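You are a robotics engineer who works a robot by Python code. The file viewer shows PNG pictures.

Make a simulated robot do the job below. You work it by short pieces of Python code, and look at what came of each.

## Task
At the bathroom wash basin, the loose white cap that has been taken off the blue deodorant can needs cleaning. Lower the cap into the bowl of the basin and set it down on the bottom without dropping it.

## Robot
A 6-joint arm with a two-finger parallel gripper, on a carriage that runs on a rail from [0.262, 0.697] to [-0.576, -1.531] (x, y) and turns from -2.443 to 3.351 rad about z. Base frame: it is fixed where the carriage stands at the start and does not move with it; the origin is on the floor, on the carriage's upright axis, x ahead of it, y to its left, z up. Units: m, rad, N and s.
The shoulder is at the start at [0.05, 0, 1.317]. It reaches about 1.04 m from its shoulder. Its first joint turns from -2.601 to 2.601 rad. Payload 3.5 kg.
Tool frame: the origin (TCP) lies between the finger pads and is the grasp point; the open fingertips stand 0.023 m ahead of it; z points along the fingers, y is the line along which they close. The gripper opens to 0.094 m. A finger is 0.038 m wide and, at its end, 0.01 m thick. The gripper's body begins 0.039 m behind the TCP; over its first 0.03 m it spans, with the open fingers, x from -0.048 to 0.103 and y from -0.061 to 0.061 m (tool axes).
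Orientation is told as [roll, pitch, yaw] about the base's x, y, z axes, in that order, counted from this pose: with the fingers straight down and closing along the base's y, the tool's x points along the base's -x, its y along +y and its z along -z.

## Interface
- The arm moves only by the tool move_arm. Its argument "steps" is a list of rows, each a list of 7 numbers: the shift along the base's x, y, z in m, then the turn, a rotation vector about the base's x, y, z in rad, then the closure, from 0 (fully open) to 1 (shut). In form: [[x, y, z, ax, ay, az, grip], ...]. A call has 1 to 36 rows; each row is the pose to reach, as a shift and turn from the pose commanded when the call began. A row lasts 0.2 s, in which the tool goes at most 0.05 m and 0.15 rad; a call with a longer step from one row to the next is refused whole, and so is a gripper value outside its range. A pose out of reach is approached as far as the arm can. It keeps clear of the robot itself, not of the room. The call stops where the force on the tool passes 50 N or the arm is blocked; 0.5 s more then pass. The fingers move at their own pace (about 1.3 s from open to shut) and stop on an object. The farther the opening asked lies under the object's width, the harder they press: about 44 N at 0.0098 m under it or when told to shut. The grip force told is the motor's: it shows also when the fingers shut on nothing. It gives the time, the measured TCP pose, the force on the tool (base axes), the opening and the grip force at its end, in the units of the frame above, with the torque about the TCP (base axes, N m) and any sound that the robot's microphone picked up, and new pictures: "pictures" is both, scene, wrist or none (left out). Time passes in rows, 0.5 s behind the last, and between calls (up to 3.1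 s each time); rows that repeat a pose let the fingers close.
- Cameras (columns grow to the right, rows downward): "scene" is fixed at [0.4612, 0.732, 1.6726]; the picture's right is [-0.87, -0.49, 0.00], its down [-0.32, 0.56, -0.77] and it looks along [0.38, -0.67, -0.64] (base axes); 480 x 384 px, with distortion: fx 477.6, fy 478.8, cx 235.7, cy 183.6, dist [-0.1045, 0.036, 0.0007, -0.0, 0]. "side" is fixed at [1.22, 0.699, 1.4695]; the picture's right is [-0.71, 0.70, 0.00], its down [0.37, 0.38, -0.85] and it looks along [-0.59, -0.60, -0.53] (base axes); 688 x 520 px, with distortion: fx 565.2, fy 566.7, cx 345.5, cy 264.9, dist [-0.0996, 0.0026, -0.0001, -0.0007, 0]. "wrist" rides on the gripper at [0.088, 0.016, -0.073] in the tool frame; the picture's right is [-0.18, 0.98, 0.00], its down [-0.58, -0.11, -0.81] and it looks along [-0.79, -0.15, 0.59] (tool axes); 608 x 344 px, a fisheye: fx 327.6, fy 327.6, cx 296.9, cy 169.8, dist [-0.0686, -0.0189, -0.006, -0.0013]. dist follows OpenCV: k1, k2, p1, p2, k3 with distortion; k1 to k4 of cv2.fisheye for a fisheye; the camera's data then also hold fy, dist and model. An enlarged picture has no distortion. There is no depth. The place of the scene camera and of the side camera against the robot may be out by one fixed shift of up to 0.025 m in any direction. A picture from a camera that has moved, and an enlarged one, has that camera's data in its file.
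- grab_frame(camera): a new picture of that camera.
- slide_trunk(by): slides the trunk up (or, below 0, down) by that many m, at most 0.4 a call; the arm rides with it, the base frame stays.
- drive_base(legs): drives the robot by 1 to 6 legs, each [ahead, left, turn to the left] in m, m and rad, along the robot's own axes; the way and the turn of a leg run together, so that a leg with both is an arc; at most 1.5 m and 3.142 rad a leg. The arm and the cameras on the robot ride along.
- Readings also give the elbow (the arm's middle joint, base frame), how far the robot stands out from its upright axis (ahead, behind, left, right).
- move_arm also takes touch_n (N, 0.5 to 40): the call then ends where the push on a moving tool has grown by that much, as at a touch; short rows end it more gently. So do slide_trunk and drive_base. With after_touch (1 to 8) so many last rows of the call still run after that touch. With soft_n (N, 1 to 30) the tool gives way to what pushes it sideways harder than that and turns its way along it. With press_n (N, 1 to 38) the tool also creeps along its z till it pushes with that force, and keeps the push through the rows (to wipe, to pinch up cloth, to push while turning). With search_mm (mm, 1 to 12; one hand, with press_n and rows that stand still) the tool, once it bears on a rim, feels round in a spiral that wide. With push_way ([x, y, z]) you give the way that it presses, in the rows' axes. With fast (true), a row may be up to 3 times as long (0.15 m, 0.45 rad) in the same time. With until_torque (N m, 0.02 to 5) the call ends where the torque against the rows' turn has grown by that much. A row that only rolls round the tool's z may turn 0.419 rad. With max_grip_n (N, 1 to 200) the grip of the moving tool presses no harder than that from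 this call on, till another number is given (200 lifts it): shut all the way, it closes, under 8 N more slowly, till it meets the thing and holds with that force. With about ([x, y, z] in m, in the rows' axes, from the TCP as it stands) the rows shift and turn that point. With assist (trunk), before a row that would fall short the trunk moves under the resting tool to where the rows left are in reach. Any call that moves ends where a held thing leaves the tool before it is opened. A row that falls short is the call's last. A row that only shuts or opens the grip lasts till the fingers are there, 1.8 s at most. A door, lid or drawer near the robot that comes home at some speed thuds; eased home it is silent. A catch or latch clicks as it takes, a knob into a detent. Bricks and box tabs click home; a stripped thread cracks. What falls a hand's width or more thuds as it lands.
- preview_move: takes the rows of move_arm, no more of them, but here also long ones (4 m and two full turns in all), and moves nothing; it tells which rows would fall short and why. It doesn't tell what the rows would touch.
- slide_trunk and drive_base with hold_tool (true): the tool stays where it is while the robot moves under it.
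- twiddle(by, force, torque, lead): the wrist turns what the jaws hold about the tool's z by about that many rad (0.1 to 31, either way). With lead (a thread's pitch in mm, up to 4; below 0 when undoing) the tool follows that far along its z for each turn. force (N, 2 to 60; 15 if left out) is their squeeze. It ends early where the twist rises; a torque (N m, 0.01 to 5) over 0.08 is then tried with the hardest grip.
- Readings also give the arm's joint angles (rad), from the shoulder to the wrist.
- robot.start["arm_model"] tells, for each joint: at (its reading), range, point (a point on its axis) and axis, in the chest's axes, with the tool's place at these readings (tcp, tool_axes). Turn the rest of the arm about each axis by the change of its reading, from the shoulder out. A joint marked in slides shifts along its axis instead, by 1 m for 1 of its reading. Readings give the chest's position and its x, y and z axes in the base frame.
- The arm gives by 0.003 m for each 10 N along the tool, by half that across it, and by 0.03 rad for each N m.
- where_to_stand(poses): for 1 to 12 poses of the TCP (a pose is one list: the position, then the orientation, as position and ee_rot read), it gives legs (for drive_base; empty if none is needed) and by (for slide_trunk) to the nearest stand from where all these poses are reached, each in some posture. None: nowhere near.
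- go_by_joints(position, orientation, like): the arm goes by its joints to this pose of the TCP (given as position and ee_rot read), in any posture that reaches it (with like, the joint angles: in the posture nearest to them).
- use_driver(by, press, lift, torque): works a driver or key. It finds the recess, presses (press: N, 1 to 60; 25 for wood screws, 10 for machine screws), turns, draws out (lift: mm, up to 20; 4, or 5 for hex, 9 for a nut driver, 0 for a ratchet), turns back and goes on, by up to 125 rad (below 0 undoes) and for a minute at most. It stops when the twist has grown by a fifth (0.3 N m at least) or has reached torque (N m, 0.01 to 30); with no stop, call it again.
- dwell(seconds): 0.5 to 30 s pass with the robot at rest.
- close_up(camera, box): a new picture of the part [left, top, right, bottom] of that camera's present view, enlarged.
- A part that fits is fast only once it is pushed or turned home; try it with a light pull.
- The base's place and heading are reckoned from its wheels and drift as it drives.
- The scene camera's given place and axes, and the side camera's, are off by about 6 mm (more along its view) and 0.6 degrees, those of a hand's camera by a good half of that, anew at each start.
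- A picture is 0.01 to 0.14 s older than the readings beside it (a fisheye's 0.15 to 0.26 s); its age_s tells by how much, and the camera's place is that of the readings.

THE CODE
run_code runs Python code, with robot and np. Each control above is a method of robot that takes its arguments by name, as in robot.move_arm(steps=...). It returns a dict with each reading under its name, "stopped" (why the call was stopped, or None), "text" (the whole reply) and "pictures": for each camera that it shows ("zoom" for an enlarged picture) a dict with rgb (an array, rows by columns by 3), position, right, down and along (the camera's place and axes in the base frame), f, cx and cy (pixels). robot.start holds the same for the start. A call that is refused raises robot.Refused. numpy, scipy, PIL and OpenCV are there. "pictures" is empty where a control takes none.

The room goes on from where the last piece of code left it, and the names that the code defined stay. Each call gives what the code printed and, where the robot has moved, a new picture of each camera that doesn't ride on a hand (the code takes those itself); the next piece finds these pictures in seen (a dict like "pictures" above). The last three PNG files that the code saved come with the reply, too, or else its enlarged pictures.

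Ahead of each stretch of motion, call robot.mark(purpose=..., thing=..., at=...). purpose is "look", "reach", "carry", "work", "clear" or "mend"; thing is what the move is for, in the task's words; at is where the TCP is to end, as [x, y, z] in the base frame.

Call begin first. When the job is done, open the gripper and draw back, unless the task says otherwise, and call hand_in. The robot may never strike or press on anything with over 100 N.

Request:
begin()

```text
The code runs in /workdir/runs/start0.
time: 0.0
position: [0.3424, 0.3882, 1.1447]
ee_rot: [0.0, 0.001, 0.0]
ft_force: [0.4, 0.1, 0.7]
moment: [0.01, 0.0, 0.0]
width: 0.0942
grasp_force: 0.0
joint angles: [-0.925, 0.0, 0.047, 0.038, 0.0, -1.571, 0.925]
elbow: [0.2804, 0.3103, 1.3164]
trunk travel left (down, up): [-0.842, 0.128]
robot x, y, heading: [0.0, -0.0029, 0.001]
stands out: [0.45, 0.763, 0.936, 1.77]
chest position: [0.0002, 0.0003, 1.3162]
chest axes: [[1.0, 0.0, 0.0], [0.0, 1.0, 0.0], [0.0, 0.0, 1.0]]
at 0 s; pictures: scene, side
```

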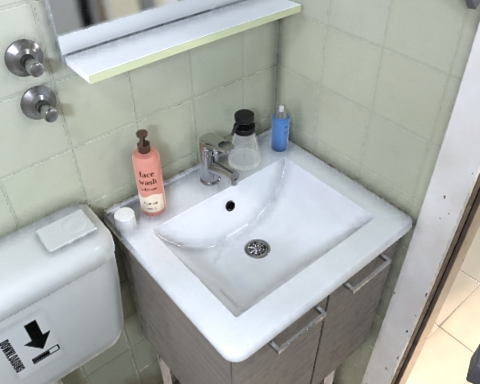

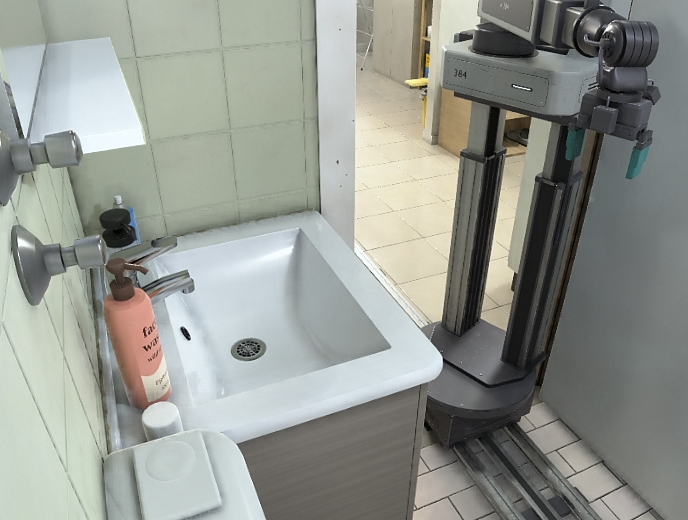

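```python
print(robot.start.keys())
print(robot.start['arm_model'])
for k,v in robot.start['pictures'].items():
    print(k,{a:b for a,b in v.items() if a!='rgb'})
from PIL import Image
z1=robot.close_up(camera='scene',box=[90,180,170,244])
z2=robot.close_up(camera='side',box=[105,375,220,462])
w=robot.grab_frame(camera='wrist')
for z in (z1,z2,w):
    for k,v in z['pictures'].items():
        print(k,v['rgb'].shape,{a:b for a,b in v.items() if a!='rgb'})
Image.fromarray(z1['pictures']['zoom']['rgb']).save('z1.png')
Image.fromarray(z2['pictures']['zoom']['rgb']).save('z2.png')
Image.fromarray(w['pictures']['wrist']['rgb']).save('w.png')
```

```text
dict_keys(['stopped', 'text', 'time', 'position', 'ee_rot', 'ft_force', 'moment', 'width', 'grasp_force', 'joint angles', 'elbow', 'trunk travel left (down, up)', 'robot x, y, heading', 'stands out', 'chest position', 'chest axes', 'pictures', 'arm_model'])
{'at': [-0.9245, 0.0, 0.04782, 0.03787, 0.0, -1.5708, 0.9245], 'range': [[-2.56563, 2.56563], [0.0, 0.0], [0.0, 0.24435], [0.0, 0.24435], [-2.86234, 2.86234], [-2.00713, 2.00713], [-3.00197, 3.00197]], 'point': [[0.05, 0.0, -0.11], [0.05, 0.0, 0.0], [0.2475, 0.2618, 0.0], [0.2823, 0.3079, 0.0], [0.2823, 0.3079, 0.0], [0.3425, 0.3878, 0.0], [0.3425, 0.3878, -0.065]], 'axis': [[0.0, 0.0, -1.0], [0.0, 0.0, 0.0], [0.6022, 0.7984, 0.0], [0.6022, 0.7984, 0.0], [0.6022, 0.7984, 0.0], [0.7983, -0.6022, 0.0], [0.0, 0.0, -1.0]], 'slides': [False, False, True, True, False, False, False], 'tcp': [0.3425, 0.3878, -0.172], 'tool_axes': [[-1.0, -0.0001, 0.0], [0.0, 1.0, 0.0], [0.0, 0.0, -1.0]]}
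scene {'position': array([0.4612, 0.732 , 1.6726]), 'right': array([-0.8691, -0.4946,  0.    ]), 'down': array([-0.3184,  0.5595, -0.7652]), 'along': array([ 0.3785, -0.6651, -0.6438]), 'f': 477.6, 'cx': 235.7, 'cy': 183.6, 'fy': 478.8, 'dist': array([-0.1045,  0.036 ,  0.0007, -0.    ,  0.    ]), 'model': 'radial', 'age_s': 0.107}
wrist {'position': array([0.2561, 0.4025, 1.2159]), 'right': array([1.831e-01, 9.831e-01, 5.000e-04]), 'down': array([ 0.5819, -0.1087,  0.8059]), 'along': array([ 0.7924, -0.1472, -0.592 ]), 'f': 327.6, 'cx': 296.9, 'cy': 169.8, 'fy': 327.6, 'dist': array([-0.0686, -0.0189, -0.006 , -0.0013]), 'model': 'fisheye', 'age_s': 0.223}
side {'position': array([1.22  , 0.699 , 1.4695]), 'right': array([-0.7143,  0.6998,  0.    ]), 'down': array([ 0.3738,  0.3816, -0.8454]), 'along': array([-0.5916, -0.6039, -0.5341]), 'f': 565.2, 'cx': 345.5, 'cy': 264.9, 'fy': 566.7, 'dist': array([-0.0996,  0.0026, -0.0001, -0.0007,  0.    ]), 'model': 'radial', 'age_s': 0.113}
zoom (384, 480, 3) {'position': array([0.4612, 0.732 , 1.6726]), 'right': array([-0.8691, -0.4946,  0.    ]), 'down': array([-0.3184,  0.5595, -0.7652]), 'along': array([ 0.3785, -0.6651, -0.6438]), 'f': 2812.6, 'cx': 867.5, 'cy': 23.4, 'age_s': 0.107}
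zoom (516, 688, 3) {'position': array([1.22  , 0.699 , 1.4695]), 'right': array([-0.7143,  0.6998,  0.    ]), 'down': array([ 0.3738,  0.3816, -0.8454]), 'along': array([-0.5916, -0.6039, -0.5341]), 'f': 3162.3, 'cx': 1391.9, 'cy': -619.6, 'age_s': 0.113}
wrist (344, 608, 3) {'position': array([0.2561, 0.4025, 1.2159]), 'right': array([1.831e-01, 9.831e-01, 5.000e-04]), 'down': array([ 0.5819, -0.1087,  0.8059]), 'along': array([ 0.7924, -0.1472, -0.592 ]), 'f': 327.6, 'cx': 296.9, 'cy': 169.8, 'fy': 327.6, 'dist': array([-0.0686, -0.0189, -0.006 , -0.0013]), 'model': 'fisheye', 'age_s': 0.223}
at 0 s; pictures: z1.png, z2.png, w.png
```

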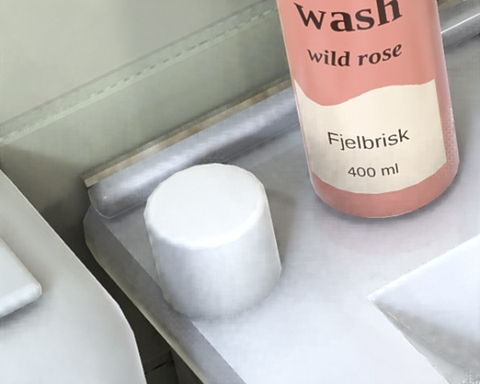

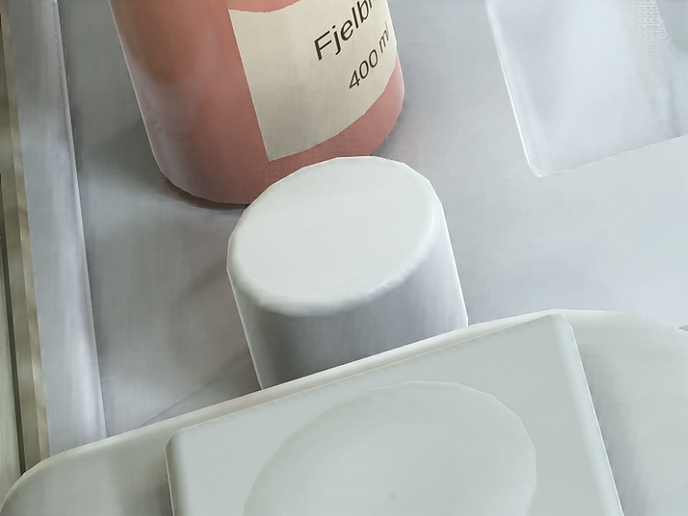

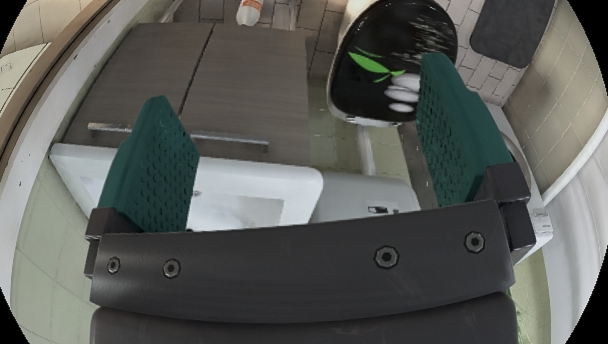

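```python
import cv2
S=robot.start['pictures']
def ray(c,u,v):
    fy=c.get('fy',c['f'])
    K=np.array([[c['f'],0,c['cx']],[0,fy,c['cy']],[0,0,1.]])
    p=np.array([[[u,v]]],float)
    if c.get('model')=='fisheye': n=cv2.fisheye.undistortPoints(p,K,np.array(c['dist']))[0,0]
    elif 'dist' in c: n=cv2.undistortPoints(p,K,np.array(c['dist']))[0,0]
    else: n=np.array([(u-c['cx'])/c['f'],(v-c['cy'])/fy])
    d=n[0]*c['right']+n[1]*c['down']+c['along']
    return np.array(c['position']),d/np.linalg.norm(d)
def proj(c,P):
    P=np.atleast_2d(P)-c['position']
    Q=np.stack([P@c['right'],P@c['down'],P@c['along']],1)
    fy=c.get('fy',c['f'])
    K=np.array([[c['f'],0,c['cx']],[0,fy,c['cy']],[0,0,1.]])
    if c.get('model')=='fisheye': return cv2.fisheye.projectPoints(Q[None],np.zeros(3),np.zeros(3),K,np.array(c['dist']))[0][0]
    return cv2.projectPoints(Q,np.zeros(3),np.zeros(3),K,np.array(c.get('dist',np.zeros(5)),float))[0][:,0]
def tri(*rs):
    A=np.zeros((3,3));b=np.zeros(3)
    for o,d in rs:
        M=np.eye(3)-np.outer(d,d);A+=M;b+=M@o
    P=np.linalg.solve(A,b)
    return P.round(4),[round(float(np.linalg.norm(np.cross(P-o,d))),4) for o,d in rs]
def onz(r,z):
    o,d=r;return o+d*(z-o[2])/d[2]
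Z1=z1['pictures']['zoom'];Z2=z2['pictures']['zoom']
print('cap top',tri(ray(Z1,205,205),ray(Z2,335,233)))
print('bowl corner',tri(ray(Z1,368,297),ray(Z2,538,177)))
sc,sd=S['scene'],S['side']
for n,a,b in [('drain',(257,248),(248,349)),('bowl front near',(236,317),(391,348)),('bowl front far',(374,217),(300,228)),('pump',(142,133),(116,265)),('spout',(235,178),(188,285)),('shelf',(90,79),(146,143)),('corner near',(232,360),(441,366)),('valve1',(38,69),(68,149)),('valve2',(52,114),(95,251)),('overflow',(230,206),(185,333))]:
    print(n,tri(ray(sc,*a),ray(sd,*b)))
a=robot.close_up(camera='scene',box=[140,140,390,340])['pictures']['zoom']
b=robot.close_up(camera='side',box=[130,210,410,420])['pictures']['zoom']
Image.fromarray(a['rgb']).resize((960,768),Image.LANCZOS).save('a.png');Image.fromarray(b['rgb']).save('b.png')
```

```text
cap top (array([1.048 , 0.1976, 0.9496]), [0.0, 0.0])
bowl corner (array([0.9926, 0.1785, 0.9118]), [0.0003, 0.0003])
drain (array([0.805 , 0.0241, 0.8054]), [0.0019, 0.0019])
bowl front near (array([0.7166, 0.2824, 0.9121]), [0.0006, 0.0006])
bowl front far (array([ 0.5712, -0.0998,  0.915 ]), [0.0033, 0.0033])
pump (array([1.0286, 0.1227, 1.1253]), [0.0006, 0.0006])
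spout (array([ 0.8836, -0.0056,  0.969 ]), [0.0041, 0.0041])
shelf (array([1.0174, 0.2402, 1.3022]), [0.0032, 0.0032])
corner near (array([0.6832, 0.3542, 0.8991]), [0.0012, 0.0012])
valve1 (array([1.0939, 0.2772, 1.3238]), [0.001, 0.001])
valve2 (array([1.093 , 0.2746, 1.2351]), [0.0002, 0.0002])
overflow (array([ 0.9003, -0.0111,  0.874 ]), [0.0006, 0.0006])
at 0 s; pictures: a.png, b.png
```

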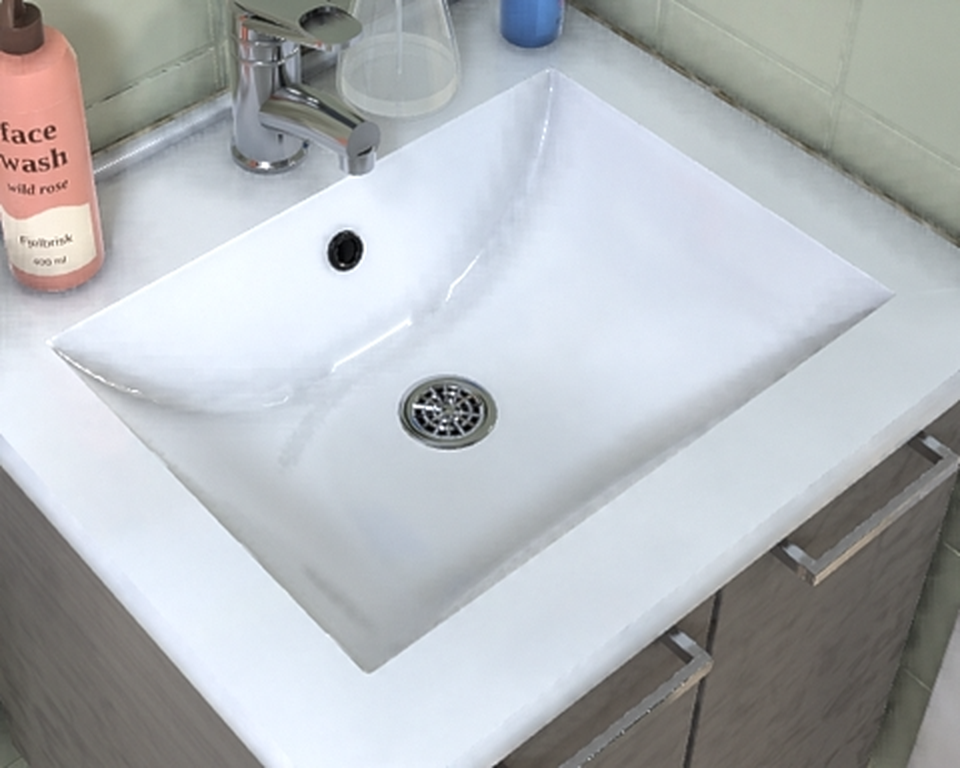

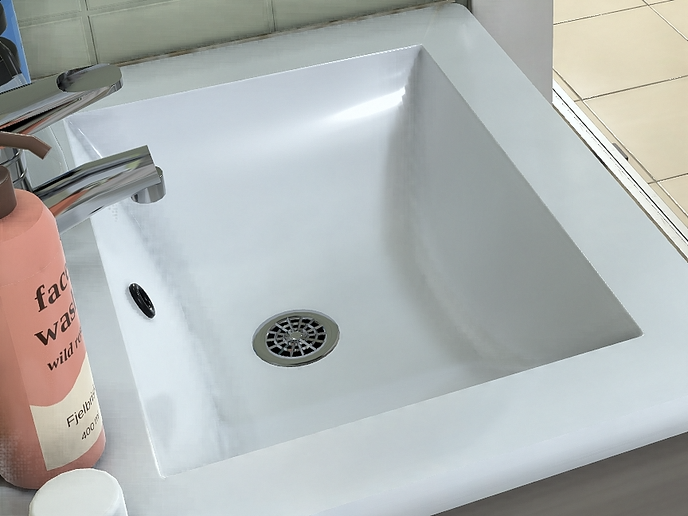

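```python
g=robot.close_up(camera='side',box=[500,0,688,190])['pictures']['zoom']
c1=robot.close_up(camera='scene',box=[0,110,200,290])['pictures']['zoom']
c2=robot.close_up(camera='side',box=[60,330,300,520])['pictures']['zoom']
for n,p in (('g',g),('c1',c1),('c2',c2)):
    im=Image.fromarray(p['rgb']);print(n,im.size,p['f'],p['cx'],p['cy'])
    im.resize((im.width*2,im.height*2),Image.LANCZOS).save(n+'.png')
T=np.array(robot.start['position'])
print(proj(g,[T+[0,0.047,-0.023],T+[0,-0.047,-0.023],T+[0,0,0.172]])*2)
```

```text
g (688, 516) 1404.7 -257.9 703.3
c1 (480, 384) 992.7 529.3 156.9
c2 (688, 516) 1439.5 783.9 -165.7
[[921.84199358 968.79274104]
 [632.58147643 886.36111224]
 [942.79571937 275.4476961 ]]
at 0 s; pictures: g.png, c1.png, c2.png
```

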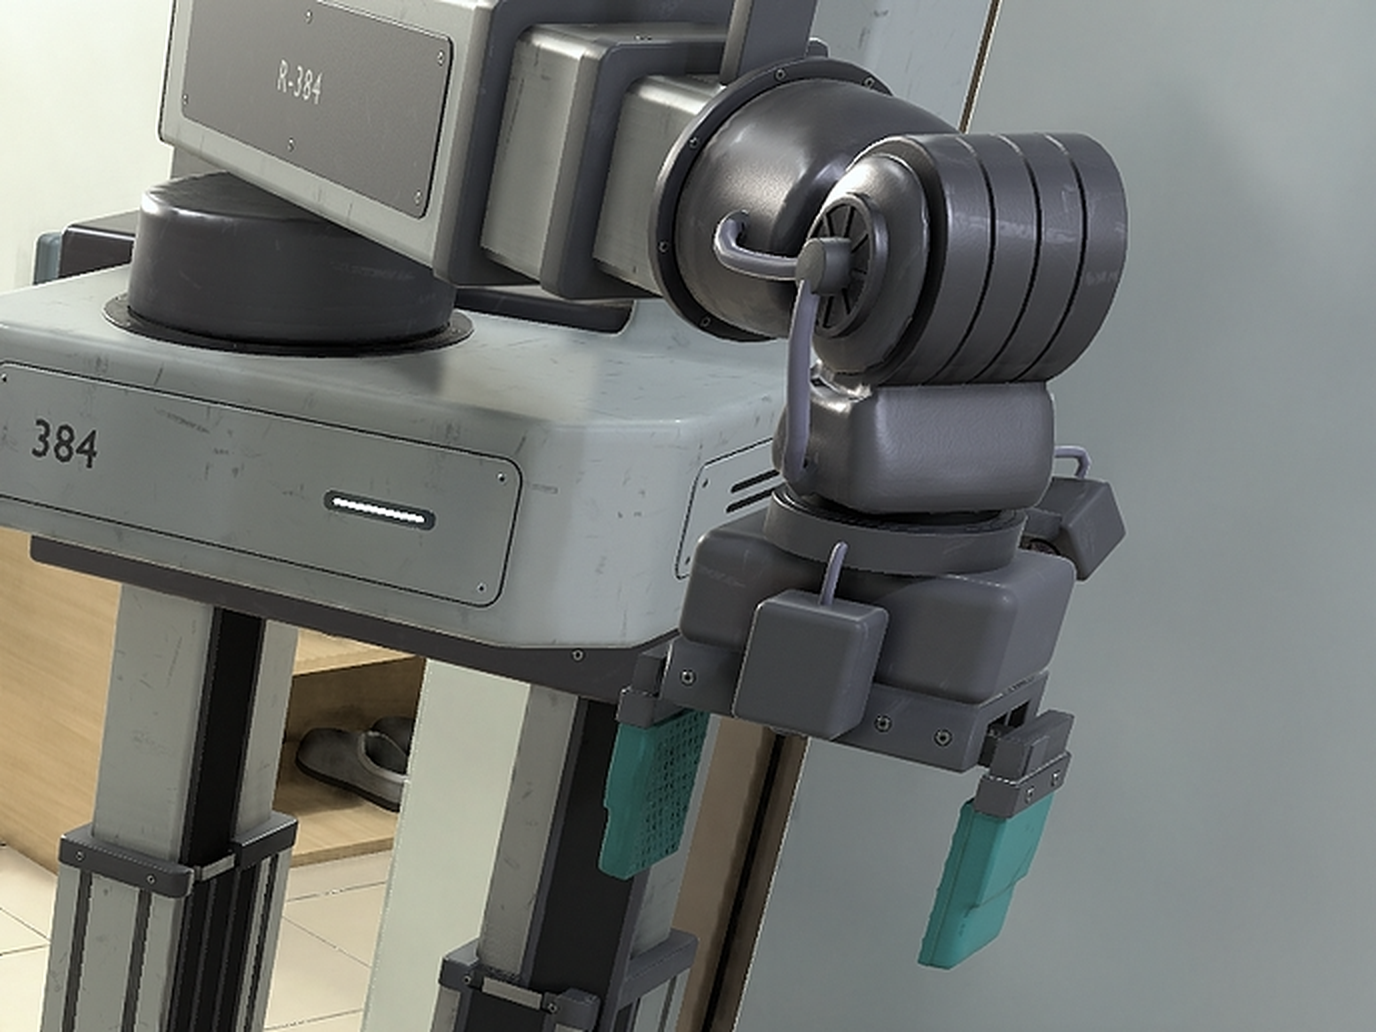

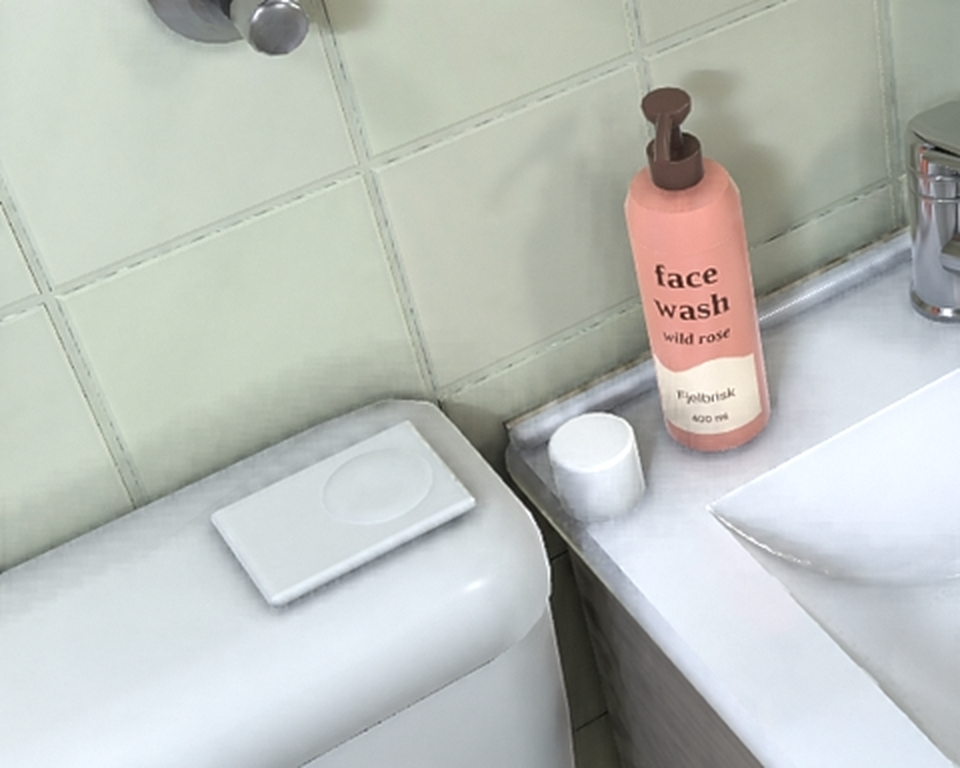

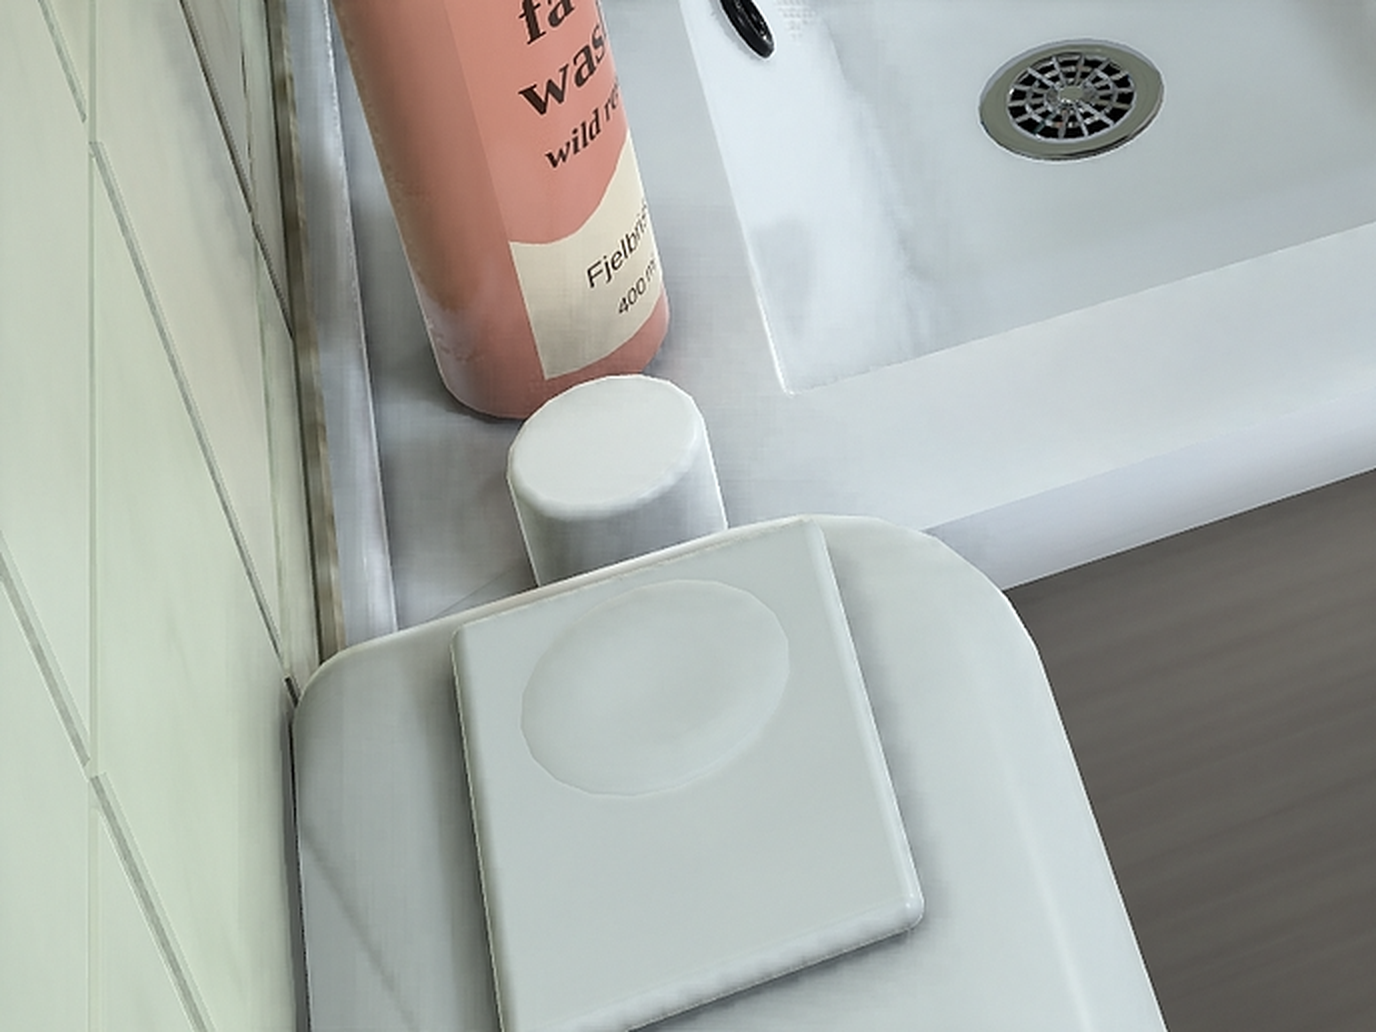

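```python
U=np.array([0.936,-0.352,0]);V=np.array([0.352,0.936,0]);Zx=np.array([0,0,1.])
def uv(P): P=np.asarray(P);return np.array([P@U,P@V,P[2]]).round(4)
def xyz(u,v,z): return u*U+v*V+z*Zx
for n,p,q in [('plate fr-r',(474,499),(815,520)),('plate bk-r',(408,422),(456,630)),('plate fr-l',(274,597),(918,905)),('rim back corner',(506,424),(322,660)),('tile',(366,168),(92,135)),('tile2',(50,298),(93,768))]:
    P,e=tri(ray(c1,p[0]/2,p[1]/2),ray(c2,q[0]/2,q[1]/2));print(n,uv(P),e)
for n,P in [('cap',[1.048,.1976,.9496]),('bowlc',[0.9926,0.1785,0.9118]),('bowl fn',[0.7166,0.2824,0.9121]),('bowl ff',[0.5712,-0.0998,0.915]),('drain',[0.805,0.0241,0.8054]),('pump',[1.0286,0.1227,1.1253]),('spout',[0.8836,-0.0056,0.969]),('shelf',[1.0174,0.2402,1.3022]),('valve2',[1.093,0.2746,1.2351])]: print(n,uv(P))
print('drain',uv(tri(ray(a,447/2,411/2),ray(b,295,337))[0]))
# overlay circles
def circ(C,r,n=60): t=np.linspace(0,2*np.pi,n);return np.array(C)+np.stack([r*np.cos(t),r*np.sin(t),0*t],1)
def over(c,curves,name,s=2):
    im=cv2.resize(c['rgb'],None,fx=s,fy=s,interpolation=cv2.INTER_CUBIC).copy()
    for cu in curves:
        p=(proj(c,cu)+0.5)*s-0.5
        cv2.polylines(im,[(p*16).astype(np.int32)],False,(255,0,0),1,cv2.LINE_AA,4)
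    Image.fromarray(im).save(name)
cur=[circ([1.048,.1976,.9496],.0205),circ([1.048,.1976,.912],.0215),circ([1.0286,0.1227,.918],.029)]
over(Z1,cur,'z1.png');over(Z2,cur,'z2.png')
```

```text
plate fr-r [0.8725 0.6329 0.9885] [0.0002, 0.0002]
plate bk-r [0.9453 0.6322 0.9875] [0.0006, 0.0006]
plate fr-l [0.8734 0.7326 0.9888] [0.0003, 0.0003]
rim back corner [0.9802 0.5713 0.9253] [0.0015, 0.0015]
tile [0.9815 0.6077 1.1139] [0.001, 0.001]
tile2 [0.9819 0.7563 1.113 ] [0.0022, 0.0022]
cap [0.9114 0.5538 0.9496]
bowlc [0.8662 0.5165 0.9118]
bowl fn [0.5713 0.5166 0.9121]
bowl ff [0.5698 0.1076 0.915 ]
drain [0.745  0.3059 0.8054]
pump [0.9196 0.4769 1.1253]
spout [0.829  0.3058 0.969 ]
shelf [0.8677 0.583  1.3022]
valve2 [0.9264 0.6418 1.2351]
drain [0.7444 0.3056 0.8047]
at 0 s; pictures: z1.png, z2.png
```

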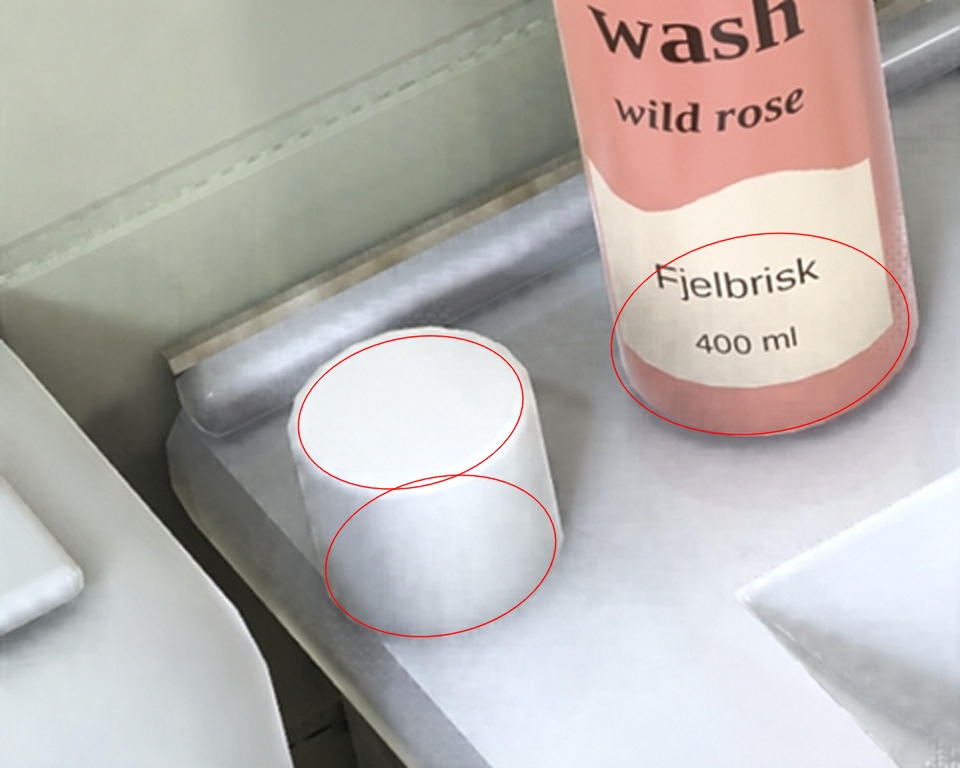

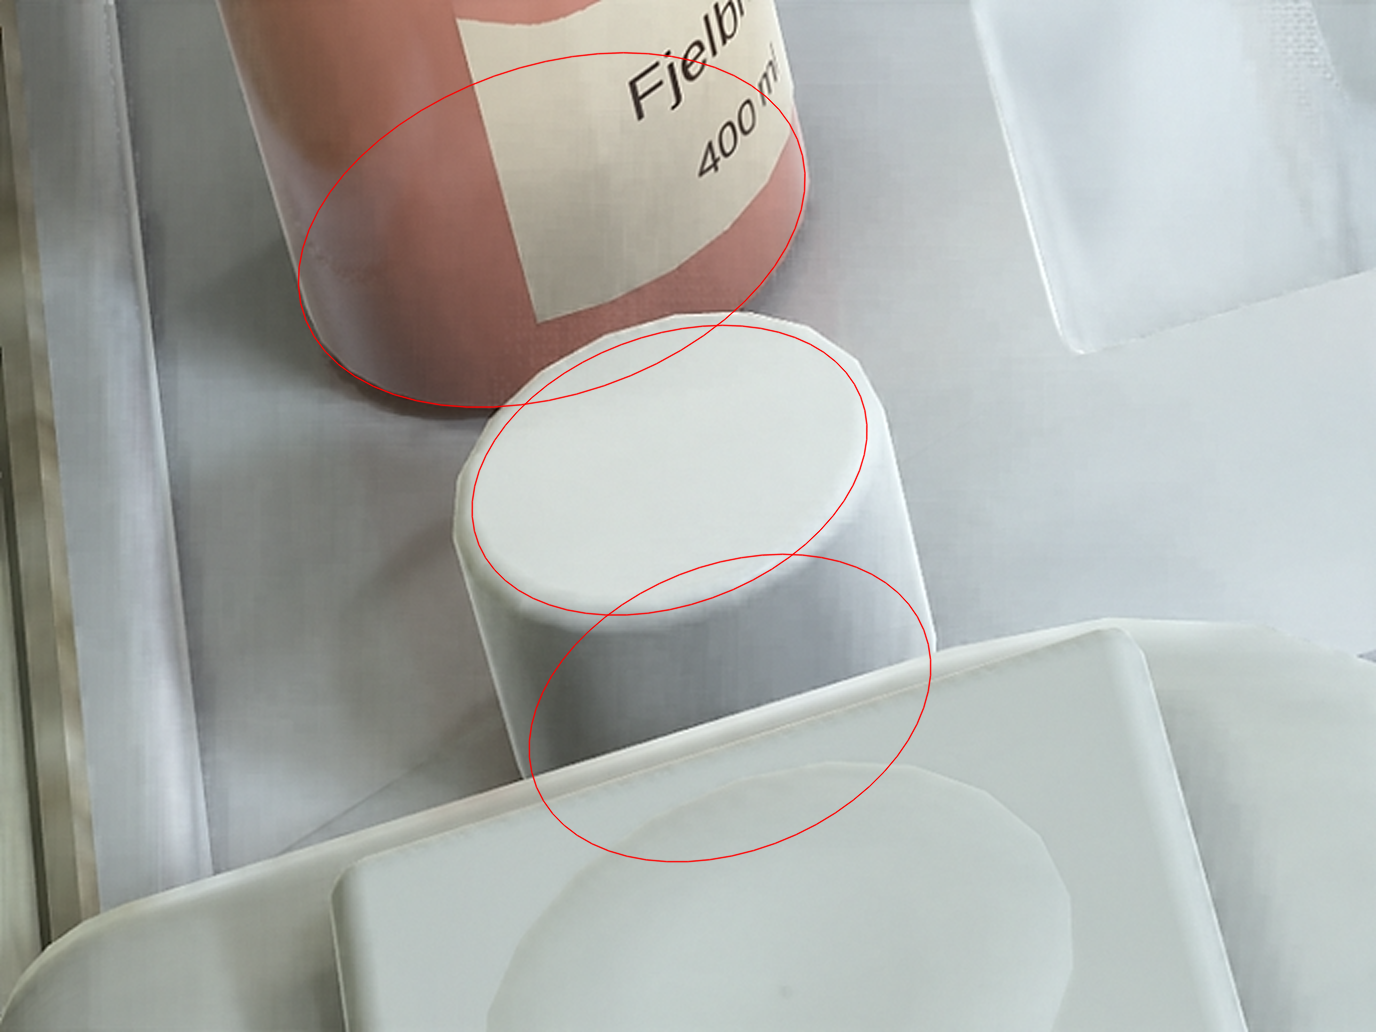

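```python
from scipy.spatial.transform import Rotation as Ro
R0=np.diag([-1.,1,-1])
def boxes(w):
    B=[]
    for s in (1,-1):
        for (x,t,z0,z1) in [(0.014,0.010,0.0,0.023),(0.019,0.013,-0.028,0.0),(0.02,0.015,-0.05,-0.028)]:
            ys=sorted([s*w/2,s*(w/2+t)]);B.append(((-x,x),ys,(z0,z1)))
    B+=[((-0.024,0.024),(-0.05,0.05),(-0.06,-0.039)),((-0.03,0.03),(-0.053,0.053),(-0.098,-0.06)),((-0.048,-0.02),(-0.02,0.02),(-0.09,-0.048)),((0.073,0.112),(0.0,0.034),(-0.098,-0.06)),((-0.04,0.04),(-0.04,0.04),(-0.14,-0.098))]
    return B
def edges(b):
    import itertools
    C=np.array(list(itertools.product(*b)));return [C[[i,j]] for i in range(8) for j in range(i+1,8) if bin(i^j).count('1')==1]
off=np.array([0,0,0.002])
over(g,[T+off+e@R0.T for b_ in boxes(0.094) for e in edges(b_)],'g.png')
```

```text
at 0 s; pictures: g.png
```

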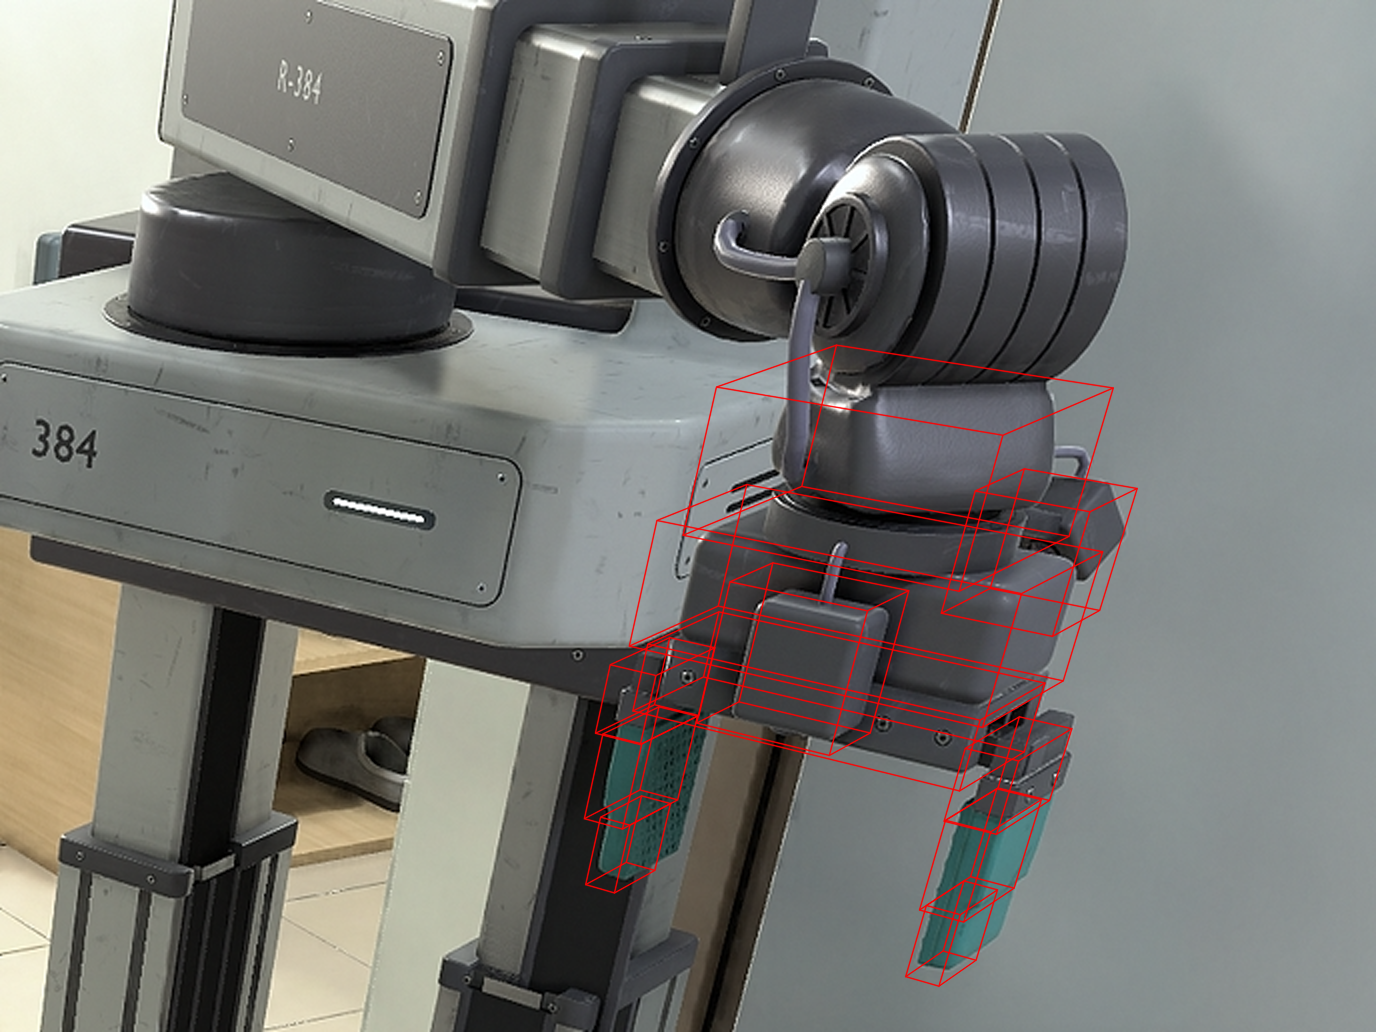

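```python
def cloud(w,st=0.005):
    P=[]
    for b_ in boxes(w):
        gs=[np.linspace(lo,hi,max(2,int((hi-lo)/st)+2)) for lo,hi in b_]
        G=np.stack(np.meshgrid(*gs,indexing='ij'),-1)
        m=np.ones(G.shape[:3],bool);m[1:-1,1:-1,1:-1]=False
        P.append(G[m])
    d=np.random.RandomState(0).randn(600,3);d/=np.linalg.norm(d,axis=1)[:,None]
    P.append(d*0.056+[0,0,-0.172])
    return np.vstack(P)
def sbox(P,lo,hi):
    q=np.maximum(np.array(lo)-P,P-np.array(hi));return np.linalg.norm(np.maximum(q,0),axis=1)+np.minimum(q.max(1),0)
def scyl(P,c,r,z0,z1):
    q=np.stack([np.linalg.norm(P[:,:2]-c,axis=1)-r,np.maximum(z0-P[:,2],P[:,2]-z1)],1);return np.linalg.norm(np.maximum(q,0),axis=1)+np.minimum(q.max(1),0)
M=np.stack([U,V,Zx])
def clear(pos,R,C):
    P=(pos+C@R.T)@M.T
    return dict(wall=(0.982-P[:,0]).min(),bottle=min(scyl(P,[.9196,.4769],.03,.9,1.08).min(),scyl(P,[.9196,.4769],.015,.9,1.13).min(),scyl(P,[.893,.49],.012,1.11,1.13).min()),
      cist=min(sbox(P,[.82,.603,.5],[1,1.1,.98]).min(),sbox(P,[.87,.63,.5],[.947,.735,.99]).min()),valve=sbox(P,[.92,.607,1.2],[1,.68,1.36]).min(),shelf=sbox(P,[.865,0,1.285],[1,.585,1.31]).min(),counter=sbox(P,[.5,0,.8],[1,.585,.912]).min())
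def rot(yaw,tilt): # yaw about z, tilt>0 leans the hand to the camera side
    return (Ro.from_euler('z',yaw)*Ro.from_euler('y',-tilt))
C=cloud(0.068)
cap=np.array([1.048,.1976,.9496])
res=[]
for yd in range(-180,180,10):
    for td in range(-45,46,5):
        R=rot(-0.36+np.radians(yd),np.radians(td)).as_matrix()@R0
        pos=np.array([cap[0],cap[1],0.936])-R[:,2]*0.008
        c=clear(pos,R,C);cc=c.pop('counter')
        if cc>0.004: res.append((min(c.values()),yd,td,{k:round(v,3) for k,v in c.items()},round(cc,3)))
res.sort(key=lambda r:-r[0])
for r in res[:25]: print(round(r[0],4),r[1],r[2],{k:float(v) for k,v in r[3].items()},r[4])
print()
for r in [r for r in res if -120<=r[1]<=0][:10]: print(round(r[0],4),r[1],r[2],{k:float(v) for k,v in r[3].items()},r[4])
```

```text
0.0041 70 -5 {'wall': 0.007, 'bottle': 0.004, 'cist': 0.006, 'valve': 0.038, 'shelf': 0.114} 0.008
0.004 -90 5 {'wall': 0.015, 'bottle': 0.004, 'cist': 0.004, 'valve': 0.038, 'shelf': 0.114} 0.008
0.004 -80 5 {'wall': 0.014, 'bottle': 0.004, 'cist': 0.004, 'valve': 0.037, 'shelf': 0.114} 0.008
0.0022 -70 5 {'wall': 0.013, 'bottle': 0.002, 'cist': 0.004, 'valve': 0.039, 'shelf': 0.114} 0.008
0.0022 70 -10 {'wall': 0.004, 'bottle': 0.004, 'cist': 0.002, 'valve': 0.034, 'shelf': 0.116} 0.007
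0.0014 -100 5 {'wall': 0.012, 'bottle': 0.001, 'cist': 0.004, 'valve': 0.038, 'shelf': 0.114} 0.008
0.0007 60 -5 {'wall': 0.005, 'bottle': 0.002, 'cist': 0.001, 'valve': 0.038, 'shelf': 0.114} 0.008
0.0 -60 5 {'wall': 0.013, 'bottle': 0.0, 'cist': 0.001, 'valve': 0.039, 'shelf': 0.114} 0.008
-0.0006 -50 5 {'wall': 0.015, 'bottle': 0.001, 'cist': -0.001, 'valve': 0.04, 'shelf': 0.114} 0.008
-0.001 -90 0 {'wall': 0.015, 'bottle': -0.001, 'cist': 0.014, 'valve': 0.044, 'shelf': 0.113} 0.009
-0.001 -180 -30 {'wall': 0.008, 'bottle': -0.001, 'cist': -0.001, 'valve': 0.1, 'shelf': 0.142} 0.004
-0.001 0 30 {'wall': 0.051, 'bottle': -0.001, 'cist': -0.001, 'valve': 0.1, 'shelf': 0.142} 0.004
-0.0013 70 0 {'wall': 0.011, 'bottle': -0.001, 'cist': 0.01, 'valve': 0.044, 'shelf': 0.113} 0.009
-0.0014 -80 0 {'wall': 0.013, 'bottle': -0.001, 'cist': 0.014, 'valve': 0.044, 'shelf': 0.113} 0.009
-0.0019 60 -10 {'wall': -0.001, 'bottle': 0.012, 'cist': -0.002, 'valve': 0.035, 'shelf': 0.116} 0.007
-0.0021 50 -5 {'wall': 0.005, 'bottle': -0.002, 'cist': -0.001, 'valve': 0.038, 'shelf': 0.114} 0.008
-0.0023 70 -15 {'wall': -0.001, 'bottle': 0.004, 'cist': -0.002, 'valve': 0.035, 'shelf': 0.12} 0.006
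-0.0027 -110 5 {'wall': -0.003, 'bottle': 0.0, 'cist': 0.005, 'valve': 0.037, 'shelf': 0.114} 0.008
-0.0028 -70 0 {'wall': 0.011, 'bottle': -0.003, 'cist': 0.01, 'valve': 0.044, 'shelf': 0.113} 0.009
-0.0034 -50 10 {'wall': 0.019, 'bottle': 0.005, 'cist': -0.003, 'valve': 0.04, 'shelf': 0.116} 0.007
-0.0035 -40 5 {'wall': 0.018, 'bottle': -0.001, 'cist': -0.003, 'valve': 0.041, 'shelf': 0.114} 0.008
-0.0036 -100 0 {'wall': 0.013, 'bottle': -0.004, 'cist': 0.014, 'valve': 0.044, 'shelf': 0.113} 0.009
-0.0041 -180 -25 {'wall': -0.002, 'bottle': -0.004, 'cist': -0.001, 'valve': 0.086, 'shelf': 0.132} 0.004
-0.0041 0 25 {'wall': 0.051, 'bottle': -0.004, 'cist': -0.001, 'valve': 0.086, 'shelf': 0.132} 0.004
-0.0043 -110 0 {'wall': 0.0, 'bottle': -0.004, 'cist': 0.01, 'valve': 0.044, 'shelf': 0.113} 0.009

0.004 -90 5 {'wall': 0.015, 'bottle': 0.004, 'cist': 0.004, 'valve': 0.038, 'shelf': 0.114} 0.008
0.004 -80 5 {'wall': 0.014, 'bottle': 0.004, 'cist': 0.004, 'valve': 0.037, 'shelf': 0.114} 0.008
0.0022 -70 5 {'wall': 0.013, 'bottle': 0.002, 'cist': 0.004, 'valve': 0.039, 'shelf': 0.114} 0.008
0.0014 -100 5 {'wall': 0.012, 'bottle': 0.001, 'cist': 0.004, 'valve': 0.038, 'shelf': 0.114} 0.008
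0.0 -60 5 {'wall': 0.013, 'bottle': 0.0, 'cist': 0.001, 'valve': 0.039, 'shelf': 0.114} 0.008
-0.0006 -50 5 {'wall': 0.015, 'bottle': 0.001, 'cist': -0.001, 'valve': 0.04, 'shelf': 0.114} 0.008
-0.001 -90 0 {'wall': 0.015, 'bottle': -0.001, 'cist': 0.014, 'valve': 0.044, 'shelf': 0.113} 0.009
-0.001 0 30 {'wall': 0.051, 'bottle': -0.001, 'cist': -0.001, 'valve': 0.1, 'shelf': 0.142} 0.004
-0.0014 -80 0 {'wall': 0.013, 'bottle': -0.001, 'cist': 0.014, 'valve': 0.044, 'shelf': 0.113} 0.009
-0.0027 -110 5 {'wall': -0.003, 'bottle': 0.0, 'cist': 0.005, 'valve': 0.037, 'shelf': 0.114} 0.008
at 0 s; pictures: none, as the robot has not moved
```

```python
for z in (0.98,0.97,0.96,0.94):
    print(z,'scene',[tuple(uv(onz(ray(c1,p[0]/2,p[1]/2),z))[:2].round(3).tolist()) for p in [(437,404),(490,462),(530,512),(546,550),(550,590),(540,615),(505,648),(330,735)]])
    print(z,'side',[tuple(uv(onz(ray(c2,p[0]/2,p[1]/2),z))[:2].round(3).tolist()) for p in [(340,652),(600,568),(800,515),(880,518),(935,537),(1000,588),(1040,660),(1165,1025)]])
def rrect(u0,u1,v0,v1,r,z):
    t=np.linspace(0,np.pi/2,12)
    pts=[(u1,v0)]+[(u0+r-r*np.sin(a_),v0+r-r*np.cos(a_)) for a_ in t]+[(u0,v1)]
    return np.array([xyz(p,q,z) for p,q in pts])
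cur=[rrect(.826,.97,.606,.8,.04,.945),rrect(.828,.97,.608,.8,.04,.965),rrect(.845,.97,.625,.8,.025,.981)]
over(c1,cur,'c1.png');over(c2,cur,'c2.png')
```

```text
0.98 scene [(0.956, 0.613), (0.9, 0.612), (0.856, 0.613), (0.829, 0.62), (0.805, 0.63), (0.794, 0.642), (0.787, 0.663), (0.791, 0.745)]
0.98 side [(0.969, 0.62), (0.917, 0.62), (0.875, 0.622), (0.859, 0.63), (0.849, 0.64), (0.84, 0.659), (0.837, 0.681), (0.837, 0.769)]
0.97 scene [(0.967, 0.61), (0.91, 0.608), (0.866, 0.61), (0.838, 0.616), (0.814, 0.627), (0.803, 0.638), (0.796, 0.66), (0.8, 0.743)]
0.97 side [(0.97, 0.611), (0.917, 0.61), (0.874, 0.613), (0.858, 0.621), (0.848, 0.631), (0.839, 0.651), (0.836, 0.673), (0.836, 0.762)]
0.96 scene [(0.978, 0.606), (0.921, 0.605), (0.876, 0.607), (0.848, 0.613), (0.823, 0.624), (0.812, 0.636), (0.804, 0.658), (0.809, 0.742)]
0.96 side [(0.972, 0.602), (0.917, 0.601), (0.874, 0.604), (0.858, 0.612), (0.847, 0.622), (0.838, 0.642), (0.835, 0.664), (0.835, 0.756)]
0.94 scene [(1.001, 0.599), (0.942, 0.598), (0.896, 0.6), (0.866, 0.606), (0.841, 0.618), (0.83, 0.63), (0.822, 0.652), (0.826, 0.739)]
0.94 side [(0.975, 0.583), (0.918, 0.582), (0.873, 0.585), (0.856, 0.593), (0.846, 0.604), (0.835, 0.625), (0.832, 0.648), (0.832, 0.743)]
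at 0 s; pictures: c1.png, c2.png
```

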